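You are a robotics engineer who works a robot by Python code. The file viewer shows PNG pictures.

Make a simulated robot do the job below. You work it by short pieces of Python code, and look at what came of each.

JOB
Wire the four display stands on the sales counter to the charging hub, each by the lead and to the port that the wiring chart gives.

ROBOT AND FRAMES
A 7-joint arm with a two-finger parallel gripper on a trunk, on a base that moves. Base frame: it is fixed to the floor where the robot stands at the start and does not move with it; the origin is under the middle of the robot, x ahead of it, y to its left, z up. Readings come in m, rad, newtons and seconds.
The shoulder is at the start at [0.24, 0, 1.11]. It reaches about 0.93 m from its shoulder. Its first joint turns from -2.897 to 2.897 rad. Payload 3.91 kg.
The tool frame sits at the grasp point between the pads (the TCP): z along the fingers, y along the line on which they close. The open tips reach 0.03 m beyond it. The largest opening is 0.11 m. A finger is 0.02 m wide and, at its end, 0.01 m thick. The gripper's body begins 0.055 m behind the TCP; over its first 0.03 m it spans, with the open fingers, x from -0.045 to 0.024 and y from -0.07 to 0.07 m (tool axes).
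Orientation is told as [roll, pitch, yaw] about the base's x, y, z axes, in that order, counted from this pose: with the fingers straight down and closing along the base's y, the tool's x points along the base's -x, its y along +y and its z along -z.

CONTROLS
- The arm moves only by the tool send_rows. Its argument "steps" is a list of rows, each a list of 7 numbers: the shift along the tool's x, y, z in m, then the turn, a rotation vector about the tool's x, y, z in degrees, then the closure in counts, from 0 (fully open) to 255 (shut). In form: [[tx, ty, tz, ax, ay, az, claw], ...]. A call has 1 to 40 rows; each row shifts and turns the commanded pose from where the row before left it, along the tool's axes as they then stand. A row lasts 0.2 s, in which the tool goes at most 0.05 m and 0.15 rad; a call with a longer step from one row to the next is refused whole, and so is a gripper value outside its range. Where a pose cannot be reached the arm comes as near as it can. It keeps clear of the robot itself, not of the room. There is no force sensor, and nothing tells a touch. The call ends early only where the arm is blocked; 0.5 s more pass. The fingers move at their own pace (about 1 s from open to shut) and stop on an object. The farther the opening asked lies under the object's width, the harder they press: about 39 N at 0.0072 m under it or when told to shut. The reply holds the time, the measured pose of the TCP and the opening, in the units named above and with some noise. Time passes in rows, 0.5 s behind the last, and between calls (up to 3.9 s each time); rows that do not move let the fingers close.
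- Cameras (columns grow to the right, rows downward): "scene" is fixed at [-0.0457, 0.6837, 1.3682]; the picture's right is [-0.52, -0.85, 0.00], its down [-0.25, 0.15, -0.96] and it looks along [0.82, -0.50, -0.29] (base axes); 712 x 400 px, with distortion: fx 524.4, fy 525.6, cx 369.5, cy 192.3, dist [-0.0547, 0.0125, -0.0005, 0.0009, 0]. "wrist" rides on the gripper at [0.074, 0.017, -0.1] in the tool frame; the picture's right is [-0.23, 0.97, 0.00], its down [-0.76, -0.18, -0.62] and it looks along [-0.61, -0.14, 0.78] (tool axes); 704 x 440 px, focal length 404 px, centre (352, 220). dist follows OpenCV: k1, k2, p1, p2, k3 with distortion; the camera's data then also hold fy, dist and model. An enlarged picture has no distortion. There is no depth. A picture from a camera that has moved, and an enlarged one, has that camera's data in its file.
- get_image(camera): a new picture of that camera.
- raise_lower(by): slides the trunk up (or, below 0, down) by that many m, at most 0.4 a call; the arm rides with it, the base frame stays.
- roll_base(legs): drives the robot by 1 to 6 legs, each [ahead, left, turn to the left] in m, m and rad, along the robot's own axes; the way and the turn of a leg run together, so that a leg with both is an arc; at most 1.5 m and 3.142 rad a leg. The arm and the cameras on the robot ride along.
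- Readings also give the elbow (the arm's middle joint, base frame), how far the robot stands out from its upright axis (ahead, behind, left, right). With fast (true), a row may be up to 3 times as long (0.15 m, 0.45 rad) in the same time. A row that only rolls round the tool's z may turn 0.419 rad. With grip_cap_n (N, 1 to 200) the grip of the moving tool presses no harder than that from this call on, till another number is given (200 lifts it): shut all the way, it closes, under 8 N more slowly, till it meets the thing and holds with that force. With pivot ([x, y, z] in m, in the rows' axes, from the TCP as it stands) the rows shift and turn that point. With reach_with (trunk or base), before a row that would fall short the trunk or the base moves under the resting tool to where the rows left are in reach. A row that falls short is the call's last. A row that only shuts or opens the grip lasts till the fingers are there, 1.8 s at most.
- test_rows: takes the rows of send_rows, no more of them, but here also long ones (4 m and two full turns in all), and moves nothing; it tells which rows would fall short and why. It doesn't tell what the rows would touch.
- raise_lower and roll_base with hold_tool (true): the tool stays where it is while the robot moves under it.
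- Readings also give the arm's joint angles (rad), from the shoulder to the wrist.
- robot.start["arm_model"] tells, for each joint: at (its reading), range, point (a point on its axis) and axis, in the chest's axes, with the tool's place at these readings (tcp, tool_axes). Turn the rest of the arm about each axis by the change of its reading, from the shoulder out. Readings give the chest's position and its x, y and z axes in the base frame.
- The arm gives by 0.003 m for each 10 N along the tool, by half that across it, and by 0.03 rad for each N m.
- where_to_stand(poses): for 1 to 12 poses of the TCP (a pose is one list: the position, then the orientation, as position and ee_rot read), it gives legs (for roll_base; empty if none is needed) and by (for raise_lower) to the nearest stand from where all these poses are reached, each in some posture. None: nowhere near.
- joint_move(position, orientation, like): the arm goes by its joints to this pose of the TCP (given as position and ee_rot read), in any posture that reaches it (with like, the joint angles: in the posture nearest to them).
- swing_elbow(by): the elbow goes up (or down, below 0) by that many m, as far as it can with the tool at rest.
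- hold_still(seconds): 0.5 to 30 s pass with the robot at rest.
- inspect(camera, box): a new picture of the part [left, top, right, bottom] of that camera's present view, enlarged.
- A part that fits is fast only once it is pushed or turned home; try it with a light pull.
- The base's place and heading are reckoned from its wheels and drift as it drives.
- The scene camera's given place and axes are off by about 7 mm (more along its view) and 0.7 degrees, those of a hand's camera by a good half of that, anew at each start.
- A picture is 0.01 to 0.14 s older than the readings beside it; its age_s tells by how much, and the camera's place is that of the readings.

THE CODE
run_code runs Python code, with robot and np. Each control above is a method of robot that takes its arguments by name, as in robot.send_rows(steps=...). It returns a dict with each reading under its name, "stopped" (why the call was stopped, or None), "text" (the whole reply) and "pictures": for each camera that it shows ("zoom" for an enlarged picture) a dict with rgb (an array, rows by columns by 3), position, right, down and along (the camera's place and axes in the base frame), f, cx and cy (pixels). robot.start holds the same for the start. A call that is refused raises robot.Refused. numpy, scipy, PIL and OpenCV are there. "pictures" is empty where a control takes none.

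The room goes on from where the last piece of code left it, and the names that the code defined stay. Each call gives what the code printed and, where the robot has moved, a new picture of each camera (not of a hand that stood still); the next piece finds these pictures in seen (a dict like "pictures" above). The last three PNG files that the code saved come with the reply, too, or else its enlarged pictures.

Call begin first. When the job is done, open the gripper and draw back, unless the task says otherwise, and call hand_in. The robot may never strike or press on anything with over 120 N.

Request:
begin()

```text
The code runs in /workdir/runs/start0.
t: 0.0
position: [0.4444, 0.1828, 1.2563]
ee_rot: [0.002, 0.001, 0.002]
finger_gap: 0.11
joint angles: [0.466, 2.004, -0.747, 2.009, -0.749, 2.011, -1.213]
elbow: [0.531, -0.1181, 1.2868]
trunk travel left (down, up): [-0.625, 0.057]
robot x, y, heading: [0.0017, -0.0013, -0.001]
stands out: [0.609, 0.34, 0.34, 0.34]
chest position: [0.1395, -0.0002, 1.1105]
chest axes: [[1.0, 0.0, 0.0], [0.0, 1.0, 0.0], [0.0, 0.0, 1.0]]
at 0 s; pictures: scene, wrist
```

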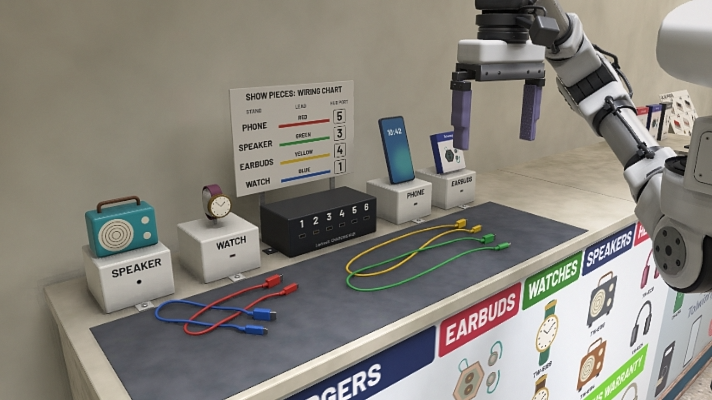

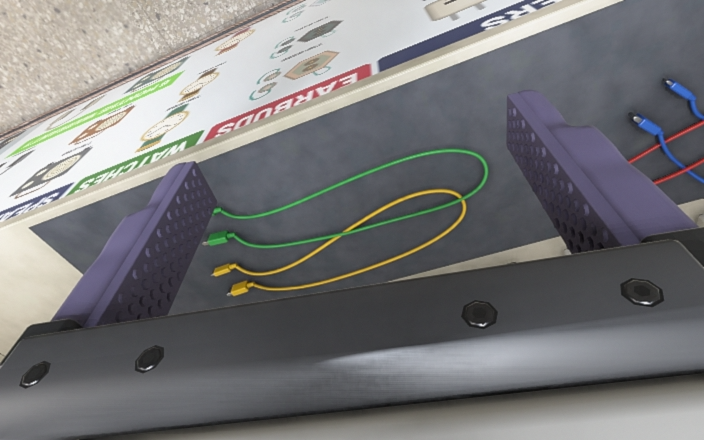

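```python
import pprint
pprint.pprint({k:v for k,v in robot.start.items() if k not in('pictures','text')})
for k,p in robot.start['pictures'].items():
    print(k,{a:b for a,b in p.items() if a!='rgb'})
from PIL import Image
r=robot.inspect(camera='scene',box=[220,70,400,270]); Image.fromarray(r['pictures']['zoom']['rgb']).save('a.png')
print(r['text'])
r=robot.inspect(camera='scene',box=[70,180,330,350]); Image.fromarray(r['pictures']['zoom']['rgb']).save('b.png')
r=robot.inspect(camera='scene',box=[340,110,540,300]); Image.fromarray(r['pictures']['zoom']['rgb']).save('c.png')
```

```text
{'arm_model': {'at': [0.46565,
                      2.00451,
                      -0.74683,
                      2.008,
                      -0.74927,
                      2.00992,
                      -1.21353],
               'axis': [[0.0, 0.0, -1.0],
                        [-0.449, -0.8935, 0.0],
                        [0.8108, -0.4075, 0.4202],
                        [-0.5846, -0.5275, 0.6165],
                        [-0.3165, 0.8479, 0.4253],
                        [-0.9368, -0.3498, 0.0001],
                        [-0.0001, 0.0001, -1.0]],
               'point': [[0.1, 0.0, 0.1],
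                         [0.1, 0.0, 0.0],
                         [0.1876, -0.044, 0.0454],
                         [0.3929, -0.1204, 0.1748],
                         [0.3828, -0.0246, 0.2471],
                         [0.3053, 0.183, 0.3512],
                         [0.3053, 0.183, 0.2812]],
               'range': [[-2.86234, 2.86234],
                         [-1.15192, 2.16421],
                         [-2.56563, 2.56563],
                         [0.03491, 2.56563],
                         [-2.86234, 2.86234],
                         [-2.00713, 2.00713],
                         [-3.00197, 3.00197]],
               'slides': [False, False, False, False, False, False, False],
               'tcp': [0.3053, 0.183, 0.1462],
               'tool_axes': [[-1.0, -0.0001, 0.0001],
                             [-0.0001, 1.0, 0.0001],
                             [-0.0001, 0.0001, -1.0]]},
 'chest axes': [[1.0, 0.0, 0.0], [0.0, 1.0, 0.0], [0.0, 0.0, 1.0]],
 'chest position': [0.1395, -0.0002, 1.1105],
 'ee_rot': [0.002, 0.001, 0.002],
 'elbow': [0.531, -0.1181, 1.2868],
 'finger_gap': 0.11,
 'joint angles': [0.466, 2.004, -0.747, 2.009, -0.749, 2.011, -1.213],
 'position': [0.4444, 0.1828, 1.2563],
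 'robot x, y, heading': [0.0017, -0.0013, -0.001],
 'stands out': [0.609, 0.34, 0.34, 0.34],
 'stopped': None,
 't': 0.0,
 'trunk travel left (down, up)': [-0.625, 0.057]}
scene {'position': array([-0.0457,  0.6837,  1.3682]), 'right': array([-0.5221, -0.8529,  0.    ]), 'down': array([-0.2489,  0.1524, -0.9565]), 'along': array([ 0.8158, -0.4993, -0.2919]), 'f': 524.4, 'cx': 369.5, 'cy': 192.3, 'fy': 525.6, 'dist': array([-0.0547,  0.0125, -0.0005,  0.0009,  0.    ]), 'model': 'radial', 'age_s': 0.128}
wrist {'position': array([0.3715, 0.1991, 1.3546]), 'right': array([2.258e-01, 9.742e-01, 6.000e-04]), 'down': array([ 0.7617, -0.177 ,  0.6234]), 'along': array([ 0.6073, -0.1403, -0.7819]), 'f': 404.3, 'cx': 352.0, 'cy': 220.0, 'age_s': 0.116}
1.98 times; it has an f, cx and cy of its own
at 0 s; pictures: a.png, b.png, c.png
```

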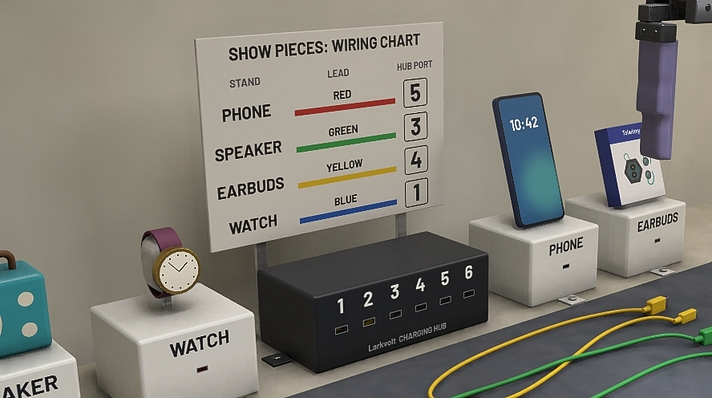

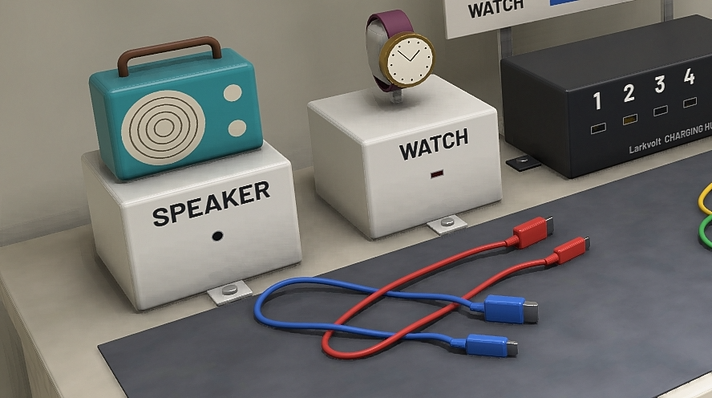

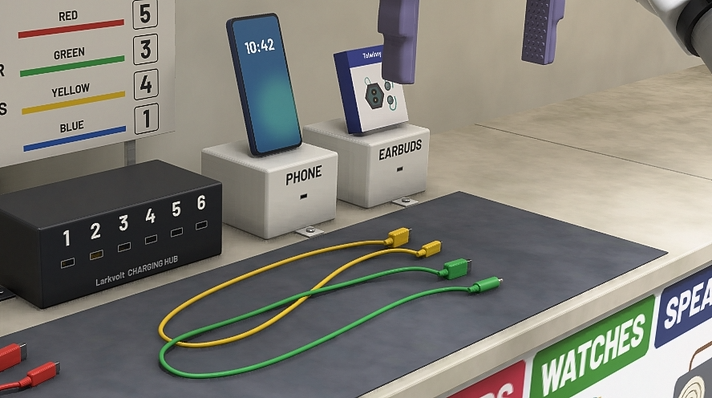

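```python
def zoom(cam,box,name):
    r=robot.inspect(camera=cam,box=box); Image.fromarray(r['pictures']['zoom']['rgb']).save(name); return r['pictures']['zoom']
z=zoom('scene',[280,190,390,255],'a.png')
z=zoom('scene',[215,265,325,345],'b.png')
z=zoom('scene',[430,205,530,265],'c.png')
print({a:b for a,b in z.items() if a!='rgb'})
```

```text
{'position': array([-0.0457,  0.6837,  1.3682]), 'right': array([-0.5221, -0.8529,  0.    ]), 'down': array([-0.2489,  0.1524, -0.9565]), 'along': array([ 0.8158, -0.4993, -0.2919]), 'f': 3460.3, 'cx': -376.1, 'cy': -83.9, 'age_s': 0.128}
at 0 s; pictures: a.png, b.png, c.png
```

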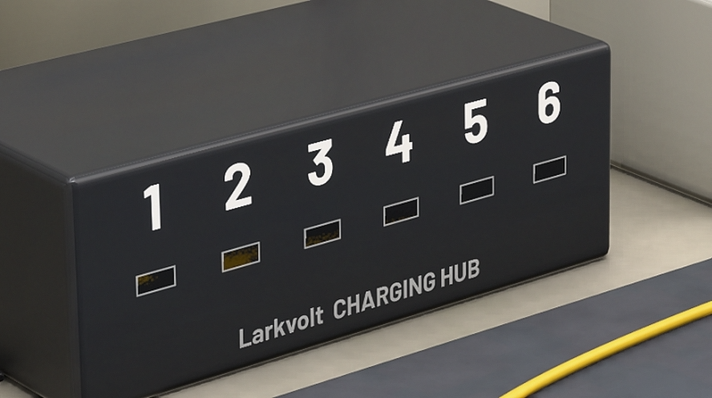

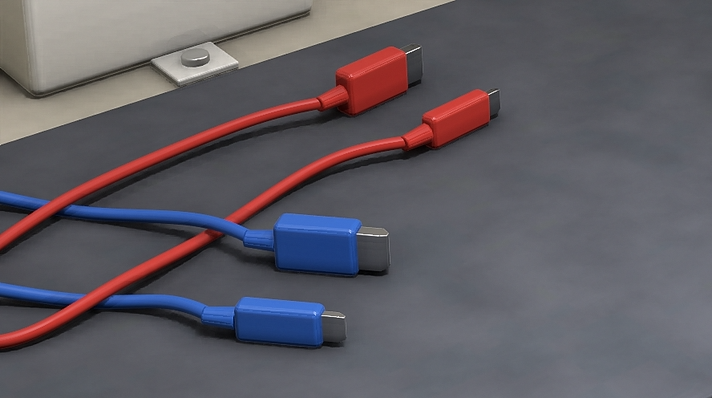

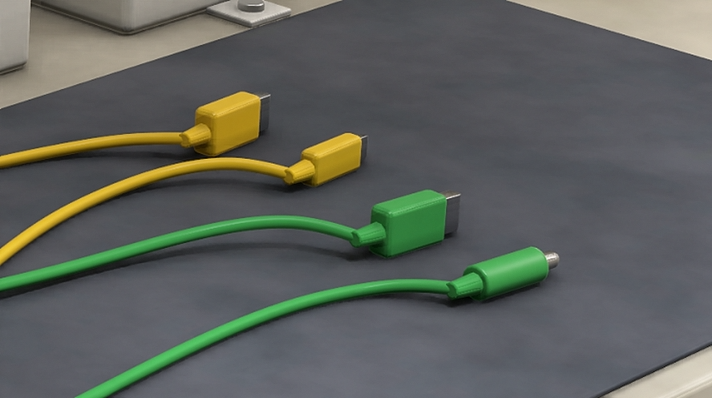

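```python
import cv2
from scipy.spatial.transform import Rotation as Rot
np.set_printoptions(precision=4,suppress=True,linewidth=150)
R0=np.diag([-1.,1,-1])
def rpy2R(e): return Rot.from_euler('xyz',e).as_matrix()@R0
def R2rpy(R): return Rot.from_matrix(R@R0.T).as_euler('xyz')
def ray(p,u,v):
    fy=p.get('fy',p['f'])
    if 'dist' in p:
        K=np.array([[p['f'],0,p['cx']],[0,fy,p['cy']],[0,0,1]])
        x,y=cv2.undistortPoints(np.array([[[u,v]]],float),K,np.array(p['dist']))[0,0]
    else: x,y=(u-p['cx'])/p['f'],(v-p['cy'])/fy
    d=x*np.array(p['right'])+y*np.array(p['down'])+np.array(p['along'])
    return np.array(p['position'],float),d/np.linalg.norm(d)
def proj(p,X):
    d=np.array(X,float)-p['position']; z=d@p['along']; x=d@p['right']/z; y=d@p['down']/z
    if 'dist' in p:
        k1,k2,p1,p2,k3=p['dist']; r2=x*x+y*y; s=1+k1*r2+k2*r2*r2+k3*r2**3
        x,y=x*s+2*p1*x*y+p2*(r2+2*x*x), y*s+p1*(r2+2*y*y)+2*p2*x*y
    return np.array([p['cx']+p['f']*x,p['cy']+p.get('fy',p['f'])*y])
def tri(rays):
    A=np.zeros((3,3));b=np.zeros(3)
    for o,d in rays:
        M=np.eye(3)-np.outer(d,d);A+=M;b+=M@o
    X=np.linalg.solve(A,b)
    return X,[float(np.linalg.norm(np.cross(X-o,d))) for o,d in rays]
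def onz(p,u,v,z):
    o,d=ray(p,u,v); return o+d*(z-o[2])/d[2]
def onplane(p,u,v,P,n):
    o,d=ray(p,u,v); return o+d*((np.array(P)-o)@n)/(d@n)
S0=robot.start['pictures']['scene'];W0=robot.start['pictures']['wrist']
for n,a,b in [('gA',(488,238),(217,239)),('yA',(461,222),(239,288)),('yd',(477,228),(222,270)),('bd',(255,329),(681,90)),('bA',(261,313),(649,126)),('matcorner',(589,230),(28,228))]:
    print(n,tri([ray(S0,*a),ray(W0,*b)]))
```

```text
gA (array([ 0.6667, -0.0402,  0.9694]), [0.005603561246885396, 0.0056035612468853324])
yA (array([ 0.7568, -0.0472,  0.9731]), [0.006536929642938275, 0.006536929642938009])
yd (array([ 0.7189, -0.0574,  0.9704]), [0.005106698961386434, 0.0051066989613859585])
bd (array([0.59  , 0.4821, 0.9668]), [0.0029375204208748357, 0.0029375204208747147])
bA (array([0.624 , 0.4598, 0.9682]), [0.003849210376544973, 0.0038492103765451363])
matcorner (array([ 0.5953, -0.2632,  0.9669]), [0.0030593019534951235, 0.003059301953494824])
at 0 s; pictures: none, as the robot has not moved
```

```python
for n,a in [('spk FL',(106,313)),('spk FR',(175,292)),('watch FL',(205,283)),('watch FR',(261,267)),('hub FL',(292,258)),('hub FR',(376,231)),('ph FL',(397,225)),('ph FR',(432,214)),('ear FL',(446,210)),('ear FR',(475,200)),('edge1',(225,399)),('edge2',(634,213)),('mat',(90,328)),('mat',(489,202)),('rA',(273,281)),('rd',(290,289)),('gd',(503,246)),('cl',(44,288))]:
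    print(n,onz(S0,*a,0.96))
```

```text
spk FL [0.7656 0.662  0.96  ]
spk FR [0.7821 0.5546 0.96  ]
watch FL [0.7894 0.5028 0.96  ]
watch FR [0.8011 0.3975 0.96  ]
hub FL [0.8088 0.333  0.96  ]
hub FR [0.8454 0.122  0.96  ]
ph FL [0.8521 0.0628 0.96  ]
ph FR [ 0.8697 -0.0488  0.96  ]
ear FL [ 0.8751 -0.0954  0.96  ]
ear FR [ 0.8975 -0.2088  0.96  ]
edge1 [0.4773 0.5623 0.96  ]
edge2 [ 0.621  -0.4644  0.96  ]
mat [0.7304 0.6873 0.96  ]
mat [ 0.8666 -0.2277  0.96  ]
rA [0.7367 0.3997 0.96  ]
rd [0.6942 0.3863 0.96  ]
gd [ 0.6418 -0.0505  0.96  ]
cl [0.91   0.7456 0.96  ]
at 0 s; pictures: none, as the robot has not moved
```

```python
import time,datetime
ST={'r':robot.start,'grip':0}
def upd(r):
    ST['r']=r; return r
def pose():
    r=ST['r']; return np.array(r['position']),rpy2R(r['ee_rot'])
def rows_to(p0,Ra,p1,Rb,g,step=0.03,astep=0.12,n=None):
    rv=Rot.from_matrix(Ra.T@Rb).as_rotvec(); d=np.array(p1)-p0
    if n is None: n=max(1,int(np.ceil(np.linalg.norm(d)/step)),int(np.ceil(np.linalg.norm(rv)/astep)))
    rows=[];R=Ra.copy();dR=Rot.from_rotvec(rv/n).as_matrix()
    for i in range(n):
        rows.append([*map(float,R.T@d/n),*map(float,np.degrees(rv/n)),g]); R=R@dR
    return rows
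def show(r):
    print('t',r['t'],'pos',r['position'],'rot',r['ee_rot'],'gap',r['finger_gap'],'q',r['joint angles'],'stop',r['stopped'])
def go(p1,Rb=None,g=None,step=0.03,astep=0.12,quiet=False,**kw):
    p0,Ra=pose()
    if Rb is None: Rb=Ra
    if g is None: g=ST['grip']
    ST['grip']=g
    rows=rows_to(p0,Ra,p1,Rb,g,step,astep)
    for i in range(0,len(rows),40):
        r=upd(robot.send_rows(steps=rows[i:i+40],**kw))
        if r['stopped']: print('STOPPED',r['text']); break
    if not quiet: show(r)
    return r
def test(p1,Rb):
    p0,Ra=pose(); r=robot.test_rows(steps=rows_to(p0,Ra,p1,Rb,ST['grip'],0.05,0.15)); print(r['text'])
def Rz(a): return Rot.from_euler('z',a,degrees=True).as_matrix()
def Ry(a): return Rot.from_euler('y',a,degrees=True).as_matrix()
def Rx(a): return Rot.from_euler('x',a,degrees=True).as_matrix()
test([0.66,-0.02,1.1],R0)
test([0.66,0.42,1.1],R0)
test([0.75,0.6,1.0],Rz(8.6)@R0)
test([0.86,-0.15,1.0],Rz(8.6)@R0)
for i in range(3): show(upd(robot.hold_still(seconds=0.5)))
```

```text
every row is in reach
every row is in reach
would fall short: row 11, 12 (row 11: the arm is stretched; short by 0.036 m and 0.017 rad; no clear posture reaches the last pose from here; it does with the base 0.141 m ahead and 0.141 to the left; with reach_with the robot looks for a place from which the rows are in reach)
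every row is in reach
t 0.5 pos [0.4444, 0.1828, 1.2563] rot [0.002, 0.001, 0.002] gap 0.11 q [0.466, 2.005, -0.747, 2.009, -0.749, 2.011, -1.213] stop None
t 1.0 pos [0.4444, 0.1828, 1.2564] rot [0.002, 0.001, 0.002] gap 0.11 q [0.466, 2.004, -0.747, 2.009, -0.749, 2.011, -1.213] stop None
t 1.5 pos [0.4444, 0.1828, 1.2563] rot [0.002, 0.001, 0.002] gap 0.11 q [0.466, 2.004, -0.747, 2.009, -0.749, 2.011, -1.213] stop None
at 2 s; pictures: scene, wrist
```

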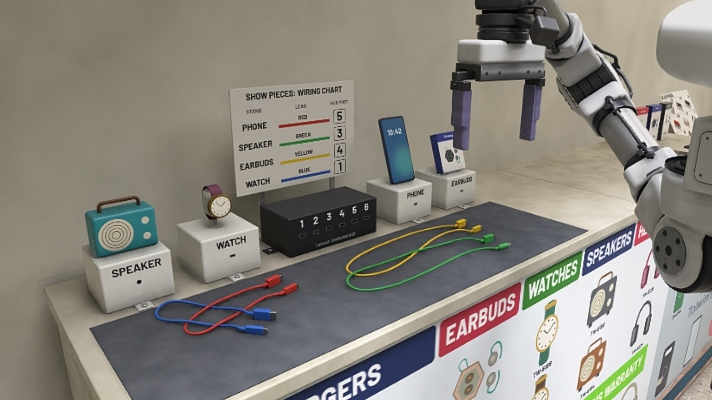

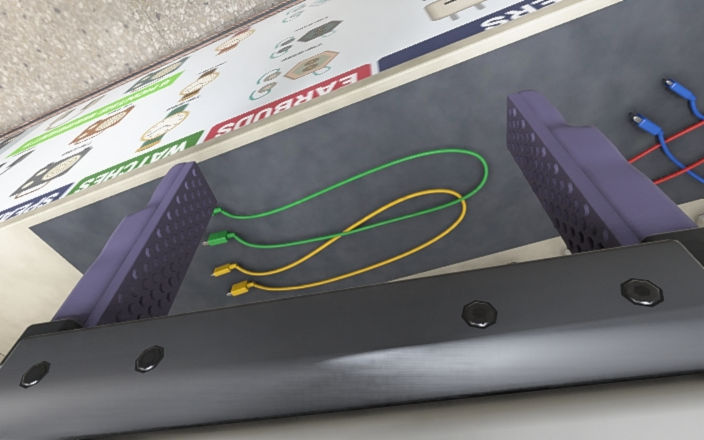

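```python
r=go([0.66,-0.04,1.06],Rz(8.6)@R0)
print(r['text'])
```

```text
t 4.7 pos [0.6581, -0.0402, 1.0603] rot [-0.005, 0.004, 0.143] gap 0.11 q [1.133, 1.782, -1.285, 2.002, -1.258, 1.74, -2.361] stop None
t: 4.7
position: [0.6581, -0.0402, 1.0603]
ee_rot: [-0.005, 0.004, 0.143]
finger_gap: 0.11
joint angles: [1.133, 1.782, -1.285, 2.002, -1.258, 1.74, -2.361]
elbow: [0.4189, -0.3019, 1.1962]
joints allow a turn about the tool's z of: [2.443, -0.698]
trunk travel left (down, up): [-0.625, 0.057]
robot x, y, heading: [0.0017, -0.0013, -0.001]
stands out: [0.709, 0.34, 0.34, 0.371]
chest position: [0.1394, -0.0001, 1.1103]
chest axes: [[1.0, 0.0, 0.0002], [0.0, 1.0, -0.0001], [-0.0002, 0.0001, 1.0]]
at 5 s; pictures: scene, wrist
```

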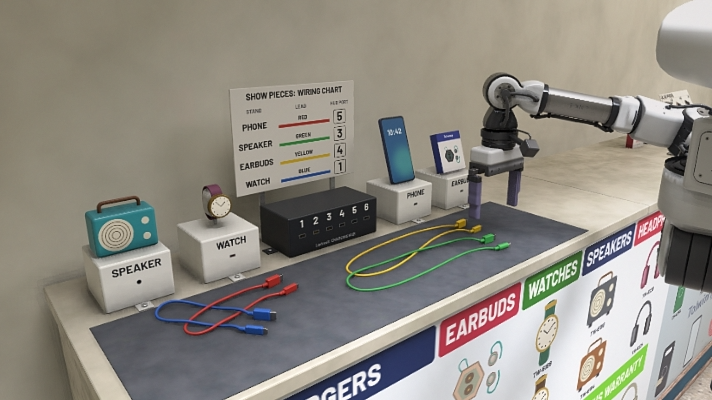

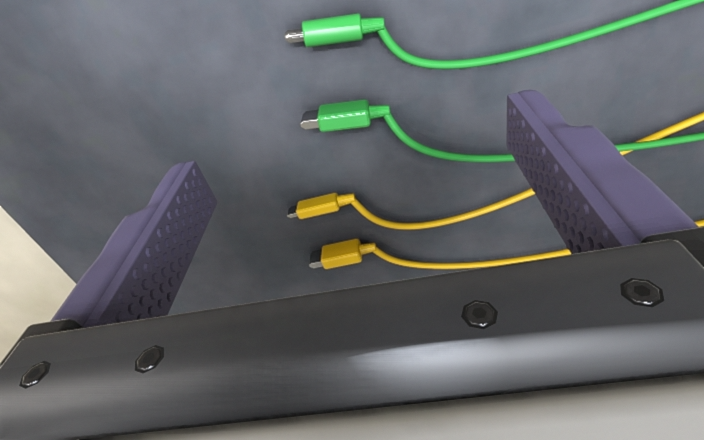

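```python
W1=seen['wrist']
z1=zoom('wrist',[270,0,420,140],'a.png')
z2=zoom('wrist',[270,180,400,280],'b.png')
```

```text
at 5 s; pictures: a.png, b.png
```

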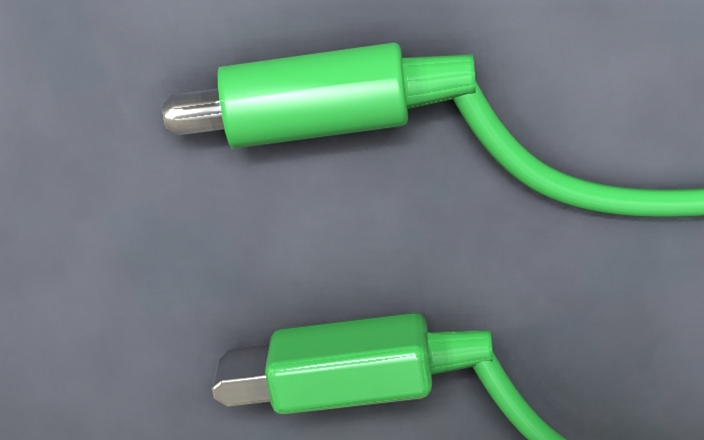

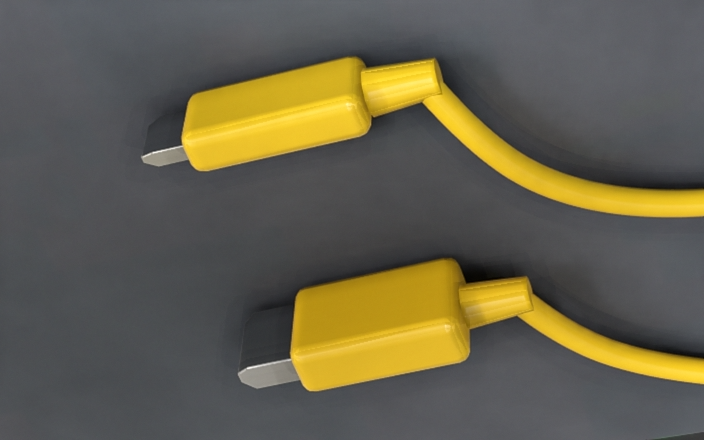

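```python
go([0.60,0.0,1.16])
r=upd(robot.roll_base(legs=[[0.03,0.12,0],[0,0,0.15]])); print(r['text'])
```

```text
t 6.1 pos [0.5996, -0.001, 1.1592] rot [-0.005, 0.003, 0.143] gap 0.11 q [1.129, 1.93, -1.056, 2.025, -1.005, 1.84, -2.218] stop None
t: 8.4
position: [0.6241, 0.2105, 1.1589]
ee_rot: [-0.005, 0.002, 0.3]
finger_gap: 0.11
joint angles: [1.129, 1.93, -1.056, 2.025, -1.005, 1.84, -2.218]
elbow: [0.4773, -0.1021, 1.2539]
trunk travel left (down, up): [-0.625, 0.058]
robot x, y, heading: [0.0268, 0.1196, 0.151]
stands out: [0.65, 0.34, 0.34, 0.354]
chest position: [0.1672, 0.1423, 1.1086]
chest axes: [[0.9881, 0.1537, 0.0001], [-0.1537, 0.9881, 0.0001], [-0.0001, -0.0001, 1.0]]
at 8 s; pictures: scene, wrist
```

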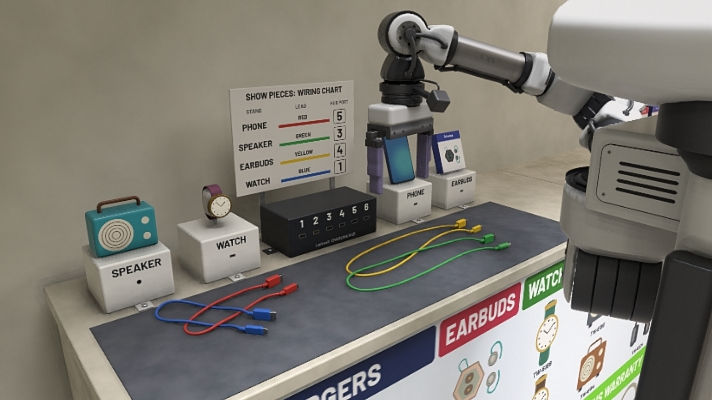

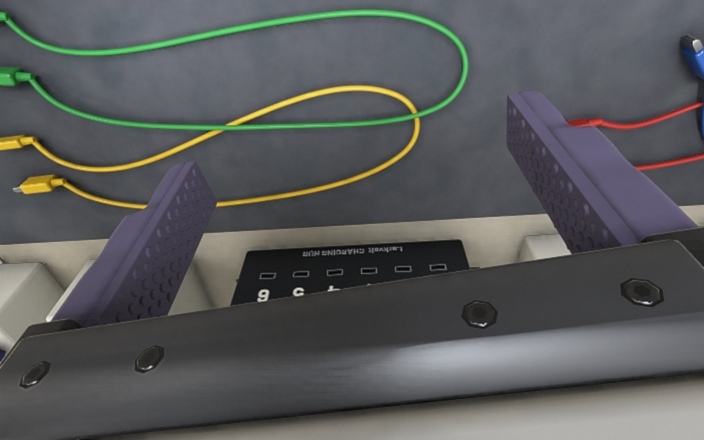

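```python
TH=8.6
C=Rz(TH)
def c2b(p): return C@np.array(p,float)
def b2c(p): return C.T@np.array(p,float)
def RC(yaw=0,pitch=0,roll=0): # yaw, pitch(+ = fingers forward), roll about the plug axis, in counter frame
    return C@Rz(yaw)@Rx(roll)@Ry(-pitch)@R0
def goc(p,R=None,**kw): return go(c2b(p),R,**kw)
def cpose():
    p,R=pose(); return b2c(p), np.degrees(Rot.from_matrix(C.T@R@R0.T).as_euler('xyz'))
for P in ([0.77,0.10,1.03],[0.82,0.49,1.0],[0.82,-0.28,1.0],[0.6,0.4,1.0]):
    test(c2b(P),RC(0,30)); test(c2b(P),RC(0,0))
goc([0.76,0.10,1.04],RC(0,30)); print(cpose())
z=zoom('wrist',[200,100,520,300],'a.png')
```

```text
every row is in reach
every row is in reach
every row is in reach
every row is in reach
would fall short: row 9, 10 (row 9: joint 7 at its end (1 is at the shoulder); short by 0.022 m and 0.017 rad; another posture of the arm reaches the last pose; with reach_with the robot looks for a place from which the rows are in reach)
would fall short: row 8, 9, 10 (row 8: joint 7 at its end (1 is at the shoulder); short by 0.009 m and 0.0 rad; another posture of the arm reaches the last pose; with reach_with the robot looks for a place from which the rows are in reach)
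every row is in reach
every row is in reach
t 10.1 pos [0.7354, 0.2126, 1.0407] rot [-0.003, -0.525, 0.155] gap 0.11 q [1.18, 1.744, -1.339, 2.217, -1.756, 1.398, -2.053] stop None
(array([0.7589, 0.1002, 1.0407]), array([ -0.1719, -30.0803,   0.2808]))
at 10 s; pictures: scene, wrist, a.png
```

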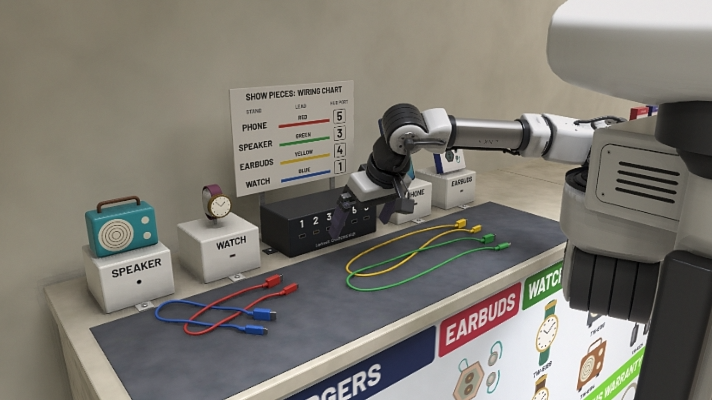

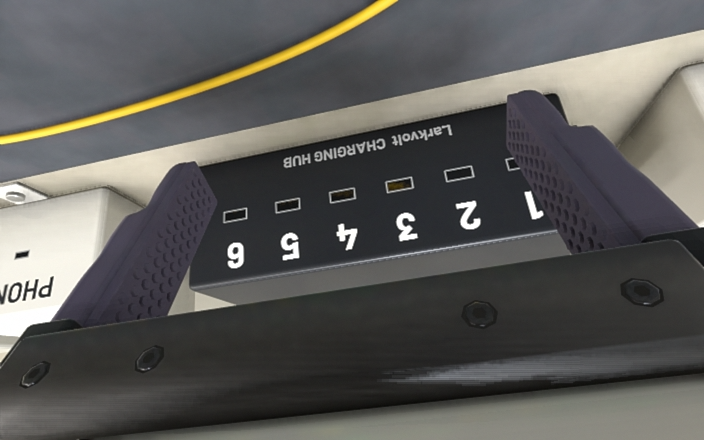

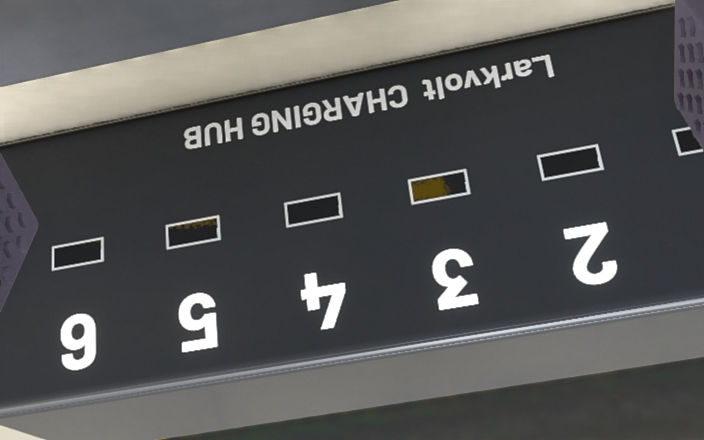

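```python
W2=seen['wrist']
z=zoom('wrist',[315,160,425,220],'a.png')
im=z['rgb'].astype(float); Image.fromarray(np.clip(255*(im/255)**0.5,0,255).astype(np.uint8)).save('b.png')
for n,a,b in [('p6',(366.5,215),(235,214)),('p5',(355,219),(287.5,205)),('p4',(342.5,222.5),(342.5,195)),('p3',(330,226),(399.5,185)),('p2',(317,230),(458.5,173.5))]:
    X,e=tri([ray(S0,*a),ray(W2,*b)]); print(n,b2c(X),e)
```

```text
p6 [0.8561 0.0157 0.9937] [0.007077401036129732, 0.00707740103613025]
p5 [0.8546 0.0486 0.9938] [0.006033931740334295, 0.006033931740334181]
p4 [0.854  0.0816 0.9941] [0.005961137636465483, 0.005961137636465605]
p3 [0.8522 0.1143 0.9952] [0.00577673143917694, 0.0057767314391766345]
p2 [0.8511 0.1465 0.9952] [0.005572237675803708, 0.005572237675803597]
at 10 s; pictures: a.png, b.png
```

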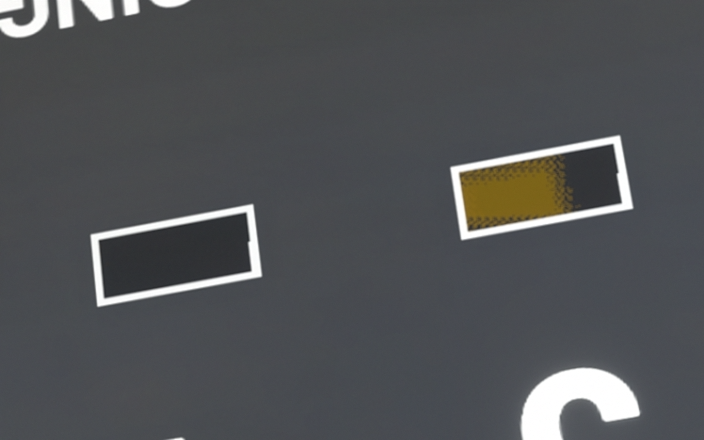

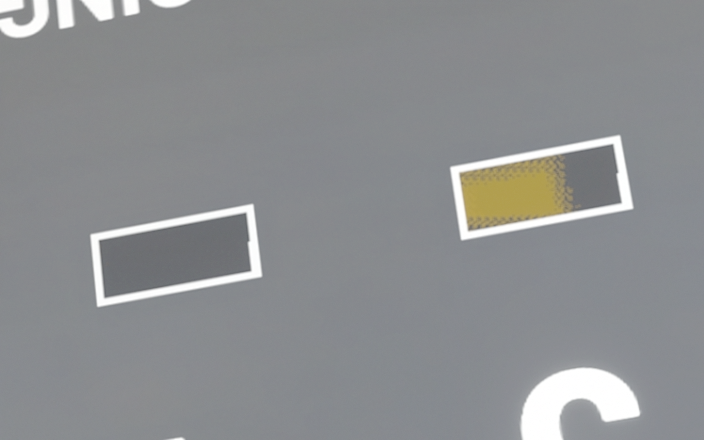

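```python
def settle(n=2,**kw):
    return upd(robot.send_rows(steps=[[0,0,0,0,0,0,ST['grip']]]*n,**kw))
def snap(cam='wrist',box=None):
    r=robot.get_image(camera=cam) if box is None else robot.inspect(camera=cam,box=[float(x) for x in box])
    p=dict(r['pictures'][cam if box is None else 'zoom'])
    rr=r if 'position' in r else ST['r']
    p['tp']=np.array(rr['position']);p['tR']=rpy2R(rr['ee_rot']);p['cam']=cam
    return p
t0=time.time()
p=snap(); print(time.time()-t0, p['tp'], robot.get_image(camera='wrist').keys())
Rc=np.c_[p['right'],p['down'],p['along']]
print(p['tR'].T@(p['position']-p['tp']), p['tR'].T@Rc)
CAL=[]
poses=[([0.76,0.10,1.04],(0,30,0)),([0.78,0.14,1.03],(0,30,0)),([0.78,0.06,1.03],(0,30,0)),([0.73,0.10,1.08],(0,30,0)),([0.76,0.10,1.06],(0,15,0)),([0.79,0.10,1.05],(0,0,0)),([0.78,0.07,1.05],(20,15,0)),([0.78,0.14,1.05],(-25,15,0)),([0.77,0.10,1.05],(0,20,20)),([0.77,0.10,1.05],(0,20,-20)),([0.72,0.10,1.04],(0,35,0)),([0.79,0.10,1.02],(0,20,0))]
for P,a in poses:
    goc(P,RC(*a),quiet=True); settle()
    CAL.append(snap())
print(time.time()-t0)
def mosaic(ps,name,cols=3,sc=0.5):
    ims=[cv2.resize(p['rgb'] if isinstance(p,dict) else p,None,fx=sc,fy=sc,interpolation=cv2.INTER_AREA) for p in ps]
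    h=max(i.shape[0] for i in ims);w=max(i.shape[1] for i in ims)
    M=np.zeros((h*((len(ims)+cols-1)//cols),w*cols,3),np.uint8)
    for k,i in enumerate(ims): M[k//cols*h:k//cols*h+i.shape[0],k%cols*w:k%cols*w+i.shape[1]]=i
    Image.fromarray(M).save(name)
mosaic(CAL,'a.png',3,0.6)
```

```text
1.3275256156921387 [0.7354 0.2126 1.0407] dict_keys(['stopped', 'text', 'taken', 'pictures'])
[ 0.0738  0.0163 -0.0979] [[-0.2257 -0.7624 -0.6066]
 [ 0.9742 -0.1759 -0.1414]
 [ 0.0012 -0.6228  0.7824]]
32.01694893836975
at 31 s; pictures: scene, wrist, a.png
```

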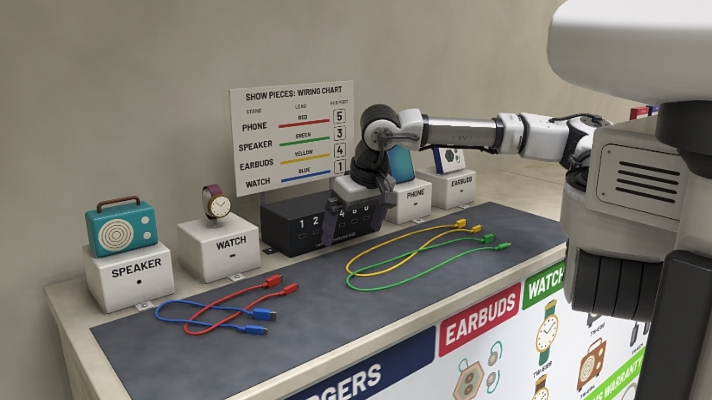

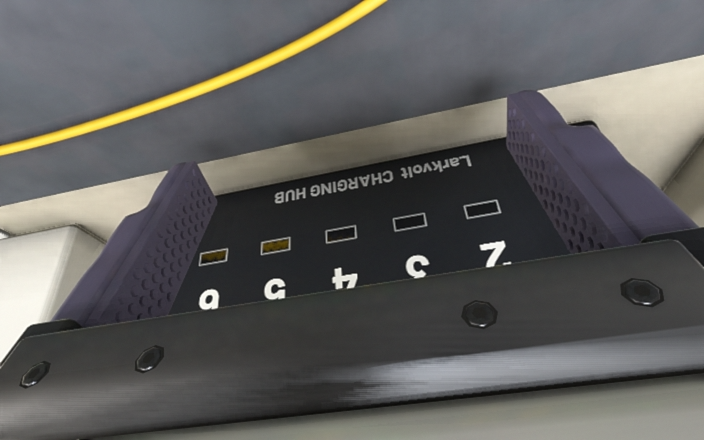

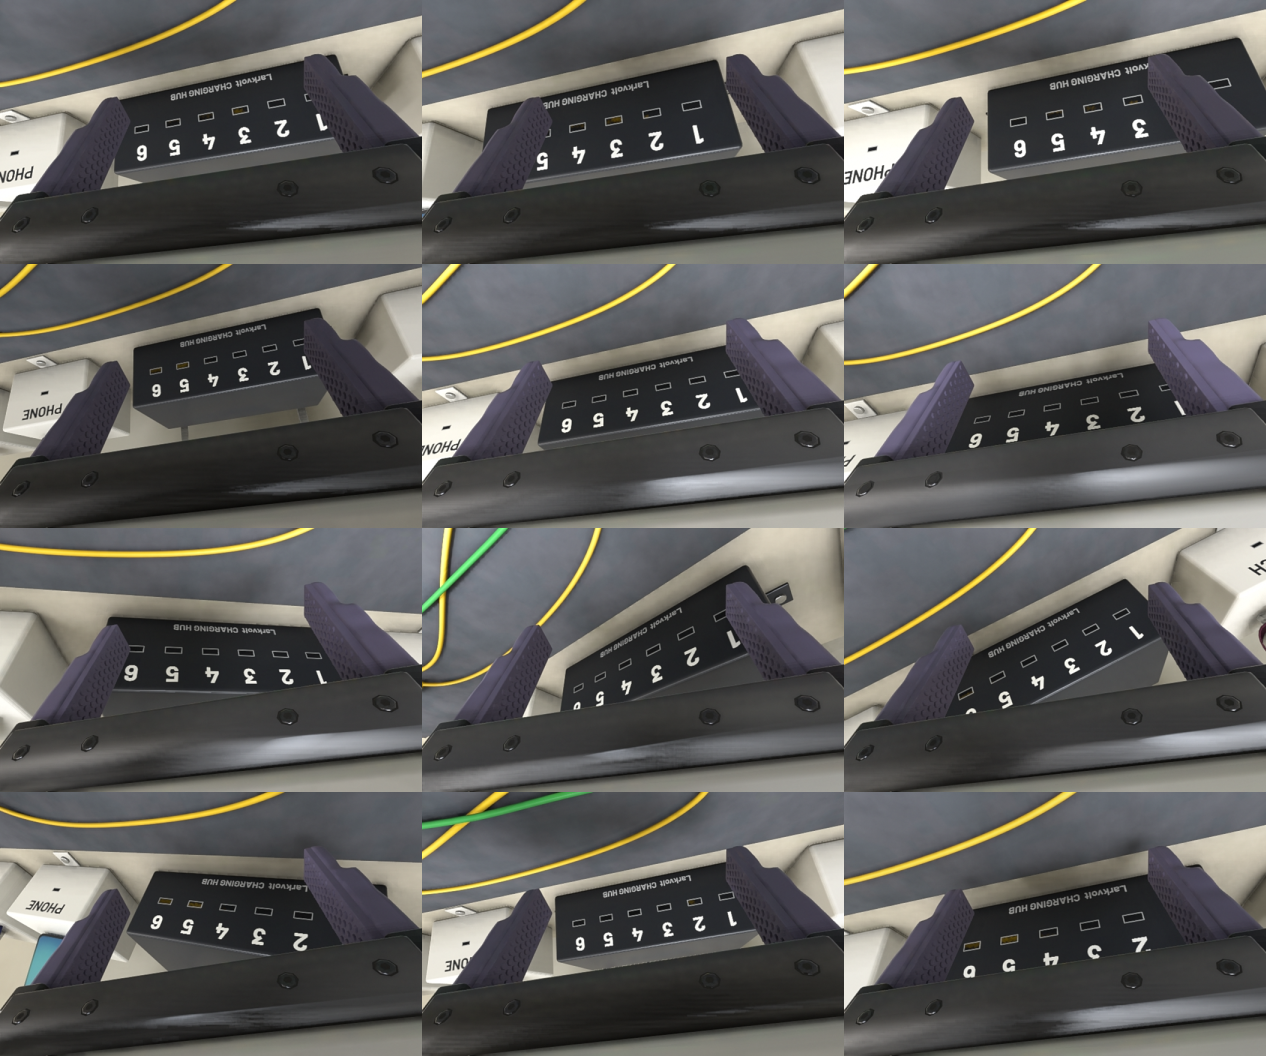

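```python
from scipy.optimize import least_squares
from scipy import ndimage as ndi
p=CAL[0]
CT0=p['tR'].T@(p['position']-p['tp']); CR0=p['tR'].T@np.c_[p['right'],p['down'],p['along']]
U,_,Vt=np.linalg.svd(CR0);CR0=U@Vt
def blobs(p,up=4):
    g=p['rgb'][:,:,2].astype(np.float32)
    G=cv2.resize(g,None,fx=up,fy=up,interpolation=cv2.INTER_CUBIC)
    bg=cv2.medianBlur(p['rgb'][:,:,2].copy(),21).astype(np.float32); BG=cv2.resize(bg,None,fx=up,fy=up)
    m=(G-BG>22)&(BG<85)
    mf=ndi.binary_fill_holes(m)
    L,n=ndi.label(mf); out=[]
    for i,s in enumerate(ndi.find_objects(L)):
        a=(L[s]==i+1); A=a.sum()/up**2
        if A<50 or A>1500: continue
        ys,xs=np.nonzero(a); c=np.array([(xs.mean()+s[1].start+.5)/up-.5,(ys.mean()+s[0].start+.5)/up-.5])
        hull=cv2.contourArea(cv2.convexHull(np.c_[xs,ys].astype(np.int32)))/up**2
        w=np.clip((G-BG)[s],0,None)*a; yy,xx=np.indices(a.shape)
        cw=np.array([((w*xx).sum()/w.sum()+s[1].start+.5)/up-.5,((w*yy).sum()/w.sum()+s[0].start+.5)/up-.5])
        out.append(dict(c=c,cw=cw,A=A,sol=A/hull,fill=(m[s]&a).sum()/a.sum()))
    return out
BL=[blobs(p) for p in CAL]
# initial port guess
PORT={k:c2b(onplane({**W2,'position':b2c(W2['position']),'right':b2c(W2['right']),'down':b2c(W2['down']),'along':b2c(W2['along'])},*uv,[0.852,0,0],np.array([1.,0,0]))) for k,uv in {6:(235,214),5:(287.5,205),4:(342.5,195),3:(399.5,185),2:(458.5,173.5),1:(520,162)}.items()}
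obs=[]
for i,(p,B) in enumerate(zip(CAL,BL)):
    line=[]
    for k,X in PORT.items():
        uv=proj(p,X)
        cand=[b for b in B if b['sol']>0.9 and b['fill']<0.8 and np.linalg.norm(b['c']-uv)<18]
        if cand:
            b=min(cand,key=lambda b:np.linalg.norm(b['c']-uv)); obs.append((i,k,b['c'])); line.append((k,np.round(b['c']-uv,1).tolist(),int(b['A'])))
    print(i,line)
```

```text
0 [(6, [-1.2, 2.1], 320), (5, [-1.1, 1.5], 339), (4, [-1.2, 1.6], 359), (3, [-1.0, 1.3], 384), (2, [-0.2, 2.0], 411)]
1 [(4, [-3.1, 0.5], 405), (3, [-3.0, 0.0], 431), (2, [-2.4, 0.6], 462), (1, [-1.4, 0.8], 497)]
2 [(6, [0.7, -1.3], 404), (5, [1.3, -2.1], 432), (4, [1.7, -2.2], 464), (3, [2.6, -2.7], 497)]
3 [(6, [0.1, -2.4], 222), (5, [-0.1, -3.0], 237), (4, [-0.4, -3.1], 251), (3, [-0.5, -3.5], 264), (2, [-0.1, -3.1], 279)]
4 [(6, [-1.7, -0.4], 257), (5, [-1.5, -1.1], 272), (4, [-1.7, -1.3], 290), (3, [-1.5, -1.9], 307), (2, [-0.8, -1.6], 327)]
5 [(6, [-2.0, -2.6], 267), (5, [-1.1, -3.3], 284), (4, [-0.8, -3.5], 304), (3, [0.2, -4.1], 318), (2, [1.7, -3.9], 343)]
6 [(5, [3.1, -1.1], 359), (4, [3.4, -1.3], 342), (3, [3.9, -1.7], 330), (2, [4.7, -1.2], 316), (1, [5.6, -1.1], 296)]
7 [(6, [-2.3, -1.6], 180), (5, [-2.4, -2.3], 212), (4, [-2.4, -2.7], 256), (3, [-2.2, -3.5], 310), (2, [-1.4, -3.6], 378)]
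8 [(6, [1.0, -1.9], 344), (5, [0.6, -2.5], 340), (4, [0.3, -2.4], 337), (3, [0.2, -2.8], 334), (2, [0.9, -2.5], 333), (1, [1.6, -2.6], 331)]
9 [(6, [-1.0, -0.4], 269), (5, [-0.6, -1.1], 305), (4, [-0.5, -1.2], 344), (3, [0.0, -1.6], 389), (2, [0.9, -0.9], 447)]
10 [(6, [1.6, -0.6], 254), (5, [1.5, -1.1], 267), (4, [1.2, -1.2], 283), (3, [1.2, -1.5], 299), (2, [1.6, -1.0], 315), (1, [1.9, -0.8], 325)]
11 [(6, [-2.8, 0.8], 413), (5, [-2.4, -0.0], 442), (4, [-2.1, -0.2], 471), (3, [-1.4, -0.7], 505), (2, [0.1, -0.2], 550)]
at 31 s; pictures: none, as the robot has not moved
```

```python
def camfix(p,ct,cr,fs=1.0):
    q=dict(p); R=p['tR']@cr
    q['position']=p['tp']+p['tR']@ct; q['right'],q['down'],q['along']=R.T
    if fs!=1.0: q['f']=p['f']*fs
    return q
def unpack(x):
    return CT0+x[:3],CR0@Rot.from_rotvec(x[3:6]).as_matrix(),{k:x[7+3*(k-1):10+3*(k-1)] for k in range(1,7)},1+x[6]
def res(x,usef):
    ct,cr,P,fs=unpack(x); r=[]
    cams=[camfix(p,ct,cr,fs if usef else 1.0) for p in CAL]
    for i,k,uv in obs: r+=list(proj(cams[i],P[k])-uv)
    return np.r_[r,x[6]*10]
x0=np.r_[np.zeros(7),np.concatenate([PORT[k] for k in range(1,7)])]
for usef in (1,0):
    s=least_squares(res,x0,args=(usef,),x_scale=0.01)
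    ct,cr,P,fs=unpack(s.x)
    print('rms',np.sqrt(np.mean(s.fun**2)),'ct',ct,'drot',np.degrees(s.x[3:6]),fs)
    for k in P: print(k,b2c(P[k]))
    cov=np.linalg.inv(s.jac.T@s.jac)*np.mean(s.fun**2); print('sd',np.sqrt(np.diag(cov))[:10])
rr=s.fun[:-1].reshape(-1,2)
for i in range(len(CAL)): print(i,np.mean([r for r,o in zip(rr,obs) if o[0]==i],0))
```

```text
rms 1.0755288647557504 ct [ 0.0632  0.0168 -0.0939] drot [ 0.035  -0.275  -0.7705] 0.9774883467515305
1 [0.8497 0.1766 0.9945]
2 [0.8505 0.1451 0.9946]
3 [0.8509 0.1136 0.9947]
4 [0.8513 0.082  0.9947]
5 [0.8518 0.0502 0.9947]
6 [0.8522 0.0184 0.9948]
sd [0.002  0.001  0.0029 0.0038 0.0037 0.0042 0.0163 0.0012 0.0008 0.0009]
rms 1.0837258075508656 ct [ 0.0655  0.0173 -0.0978] drot [ 0.1521 -0.2342 -0.7717] 1.0
1 [0.85   0.1766 0.9945]
2 [0.8507 0.1451 0.9947]
3 [0.8509 0.1136 0.9949]
4 [0.8514 0.082  0.9948]
5 [0.8519 0.0503 0.9948]
6 [0.8524 0.0186 0.9949]
sd [0.0011 0.001  0.0007 0.0035 0.0037 0.0042 0.1084 0.0012 0.0008 0.0009]
0 [-0.5719  1.1184]
1 [-0.1102 -0.7881]
2 [-0.8627 -0.2224]
3 [ 0.6663 -2.2368]
4 [-1.3868 -0.2808]
5 [ 0.1806 -1.8312]
6 [0.6143 0.1059]
7 [ 1.6155 -0.6013]
8 [-1.1281  1.5496]
9 [-0.6322  1.7536]
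10 [0.5556 0.731 ]
11 [0.9986 0.0529]
at 31 s; pictures: none, as the robot has not moved
```

```python
for p in CAL:
    Rc=np.c_[p['right'],p['down'],p['along']]
    print(p['tR'].T@(p['position']-p['tp']), np.degrees(Rot.from_matrix(CR0.T@p['tR'].T@Rc).as_rotvec()),p['age_s'])
for i in range(4):
    r=upd(robot.hold_still(seconds=0.5)); show(r); p=snap(); B=blobs(p); print(p['position'],p['along'],[np.round(b['c'],2).tolist() for b in B if b['sol']>0.9 and b['fill']<0.8])
```

```text
[ 0.0725  0.0156 -0.0995] [-0.  0. -0.] 0.127
[ 0.0743  0.0172 -0.0996] [-0.0544  0.1089 -0.1444] 0.123
[ 0.0752  0.0163 -0.0986] [-0.0143 -0.0723 -0.0272] 0.118
[ 0.0758  0.0173 -0.0982] [ 0.1517 -0.058  -0.0758] 0.113
[ 0.0747  0.0151 -0.0982] [-0.0877  0.1452 -0.1111] 0.109
[ 0.0747  0.0174 -0.0981] [ 0.1041  0.1413 -0.122 ] 0.104
[ 0.0736  0.0187 -0.0988] [-0.0529  0.1382 -0.1158] 0.099
[ 0.0764  0.0183 -0.1   ] [ 0.0127 -0.0152 -0.2681] 0.125
[ 0.0733  0.0145 -0.0983] [-0.0792  0.2642  0.0649] 0.12
[ 0.0741  0.0169 -0.1002] [-0.0087  0.2502 -0.1616] 0.113
[ 0.0753  0.0173 -0.0997] [-0.0179  0.1555 -0.103 ] 0.108
[ 0.0736  0.0164 -0.098 ] [-0.0521  0.1875 -0.0372] 0.103
t 31.1 pos [0.766, 0.2145, 1.0185] rot [0.004, -0.348, 0.153] gap 0.11 q [1.077, 1.758, -1.417, 2.014, -1.621, 1.424, -2.168] stop None
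[0.6621 0.2149 1.0857] [ 0.8493 -0.0102 -0.5278] [[481.68, 208.9], [409.32, 221.77], [340.52, 233.95], [275.15, 245.59], [213.01, 256.7], [208.79, 299.42]]
t 31.6 pos [0.766, 0.2145, 1.0185] rot [0.004, -0.348, 0.153] gap 0.11 q [1.077, 1.758, -1.417, 2.014, -1.621, 1.424, -2.168] stop None
[0.6621 0.2149 1.0857] [ 0.8493 -0.0102 -0.5278] [[481.66, 208.88], [409.3, 221.75], [340.52, 233.92], [275.15, 245.56], [213.0, 256.7], [208.79, 299.39]]
t 32.1 pos [0.766, 0.2145, 1.0185] rot [0.004, -0.348, 0.153] gap 0.11 q [1.077, 1.758, -1.417, 2.014, -1.621, 1.424, -2.168] stop None
[0.6621 0.2149 1.0857] [ 0.8493 -0.0102 -0.5278] [[481.68, 208.89], [409.3, 221.76], [340.53, 233.93], [275.16, 245.58], [213.01, 256.7], [208.81, 299.39]]
t 32.6 pos [0.766, 0.2145, 1.0186] rot [0.004, -0.348, 0.153] gap 0.11 q [1.077, 1.758, -1.417, 2.014, -1.621, 1.424, -2.168] stop None
[0.6621 0.2149 1.0857] [ 0.8493 -0.0101 -0.5278] [[481.65, 208.89], [409.27, 221.76], [340.51, 233.93], [275.14, 245.57], [212.98, 256.69], [208.78, 299.4]]
at 33 s; pictures: scene, wrist
```

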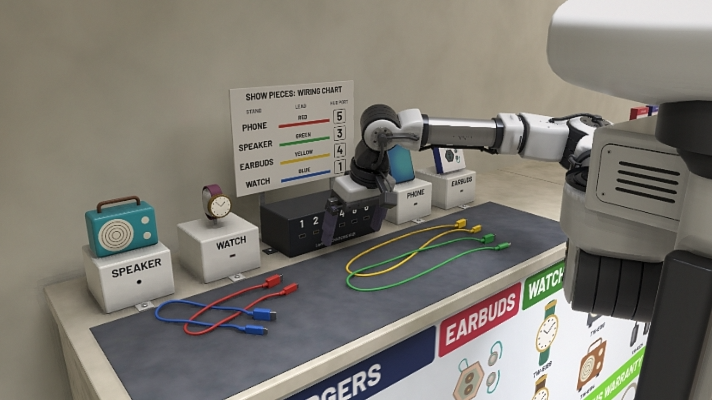

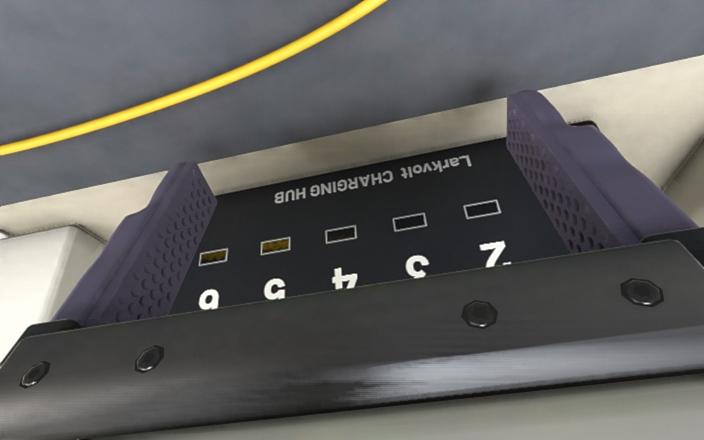

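```python
def camfix2(p,dt,dr,fs=1.0):
    q=dict(p); Rc=np.c_[p['right'],p['down'],p['along']]; R=Rc@Rot.from_rotvec(dr).as_matrix()
    q['position']=p['position']+Rc@dt; q['right'],q['down'],q['along']=R.T
    q['f']=p['f']*fs
    return q
def res2(x,usef):
    P={k:x[7+3*(k-1):10+3*(k-1)] for k in range(1,7)}; r=[]
    cams=[camfix2(p,x[:3],x[3:6],1+x[6]*usef) for p in CAL]
    for i,k,uv in obs: r+=list(proj(cams[i],P[k])-uv)
    return np.r_[r,x[6]*10]
for usef in (1,0):
    s=least_squares(res2,x0,args=(usef,),x_scale=0.01)
    print('rms',np.sqrt(np.mean(s.fun**2)),'dt',s.x[:3],'drot',np.degrees(s.x[3:6]),s.x[6])
    for k in range(1,7): print(k,b2c(s.x[7+3*(k-1):10+3*(k-1)]))
    cov=np.linalg.inv(s.jac.T@s.jac)*np.mean(s.fun**2); print('sd',np.sqrt(np.diag(cov))[:10])
rr=s.fun[:-1].reshape(-1,2)
for i in range(len(CAL)): print(i,np.mean([r for r,o in zip(rr,obs) if o[0]==i],0))
```

```text
rms 0.9192661019550906 dt [ 0.0046 -0.0014  0.0029] drot [-0.5746 -0.6831  0.7364] 0.00014568754851708814
1 [0.8487 0.1797 0.9927]
2 [0.8493 0.1478 0.9917]
3 [0.8489 0.1158 0.9915]
4 [0.8485 0.0838 0.9912]
5 [0.848  0.0519 0.991 ]
6 [0.8481 0.0196 0.9904]
sd [0.0009 0.0009 0.003  0.0032 0.0031 0.0036 0.0144 0.0011 0.0007 0.0007]
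rms 0.9192664913802062 dt [ 0.0046 -0.0014  0.0029] drot [-0.5753 -0.6834  0.7364] 6.6834691229051635e-21
1 [0.8487 0.1797 0.9927]
2 [0.8493 0.1478 0.9917]
3 [0.8489 0.1158 0.9915]
4 [0.8485 0.0838 0.9912]
5 [0.848  0.0519 0.991 ]
6 [0.8481 0.0196 0.9904]
sd [0.0009 0.0008 0.0008 0.003  0.0031 0.0036 0.0919 0.001  0.0007 0.0007]
0 [ 0.837  -2.4085]
1 [0.0803 0.5785]
2 [-0.1497  0.4561]
3 [0.6169 0.8059]
4 [ 1.6396 -0.8876]
5 [0.0372 0.3548]
6 [-1.5506 -0.2678]
7 [-1.1209  0.972 ]
8 [-0.3943 -0.0678]
9 [-0.6781  0.0458]
10 [-0.2587  0.5355]
11 [1.0551 0.0132]
at 33 s; pictures: none, as the robot has not moved
```

```python
def portsuv(p):
    B=[b for b in blobs(p) if b['sol']>0.9 and b['fill']<0.8 and b['A']>170]
    out={}
    for k,X in PORT.items():
        uv=proj(p,X); cand=[b for b in B if np.linalg.norm(b['c']-uv)<18]
        if cand: out[k]=min(cand,key=lambda b:np.linalg.norm(b['c']-uv))['c']
    return out
def step(d,g=None,n=1,hold=2):
    r=upd(robot.send_rows(steps=[[*(np.array(d)/n).tolist(),ST['grip']]]*n+[[0,0,0,0,0,0,ST['grip']]]*hold)); return r
for d in [0,0,0.001,0.001,0.001,-0.001,-0.001,-0.001,0.02,-0.02,-0.02,0.02]:
    r=step([0,d,0,0,0,0]); p=snap(); u=portsuv(p)
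    print(d,b2c(r['position']),r['ee_rot'],b2c(p['position']),u.get(4))
```

```text
0 [0.7895 0.0975 1.0185] [0.004, -0.348, 0.153] [0.6868 0.1135 1.0857] [340.5311 233.9261]
0 [0.7895 0.0975 1.0185] [0.004, -0.348, 0.153] [0.6867 0.1135 1.0857] [340.5135 233.9482]
0.001 [0.7901 0.0999 1.0188] [0.004, -0.348, 0.151] [0.6871 0.1151 1.0872] [337.5271 232.6975]
0.001 [0.7892 0.1001 1.0189] [0.004, -0.348, 0.153] [0.6868 0.1172 1.0873] [334.2993 231.5019]
0.001 [0.7902 0.1029 1.0199] [0.004, -0.348, 0.153] [0.6866 0.1176 1.0889] [331.5299 232.0917]
-0.001 [0.7895 0.1015 1.02  ] [0.004, -0.348, 0.153] [0.6861 0.1175 1.0878] [333.901 232.287]
-0.001 [0.7903 0.1005 1.0201] [0.004, -0.348, 0.151] [0.6858 0.1167 1.0884] [336.671 231.72 ]
-0.001 [0.7885 0.0993 1.0207] [0.004, -0.348, 0.153] [0.6855 0.1157 1.0879] [338.6363 232.0401]
0.02 [0.7879 0.1195 1.0204] [0.004, -0.348, 0.153] [0.6842 0.1361 1.089 ] [298.0601 238.1932]
-0.02 [0.7896 0.0994 1.0205] [0.006, -0.348, 0.151] [0.6863 0.116  1.0882] [337.6744 231.8589]
-0.02 [0.7913 0.0793 1.0217] [0.006, -0.348, 0.153] [0.686  0.0957 1.0881] [379.688  221.9155]
0.02 [0.7888 0.0985 1.021 ] [0.004, -0.351, 0.15] [0.6859 0.1163 1.0881] [337.4859 229.1596]
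at 41 s; pictures: scene, wrist
```

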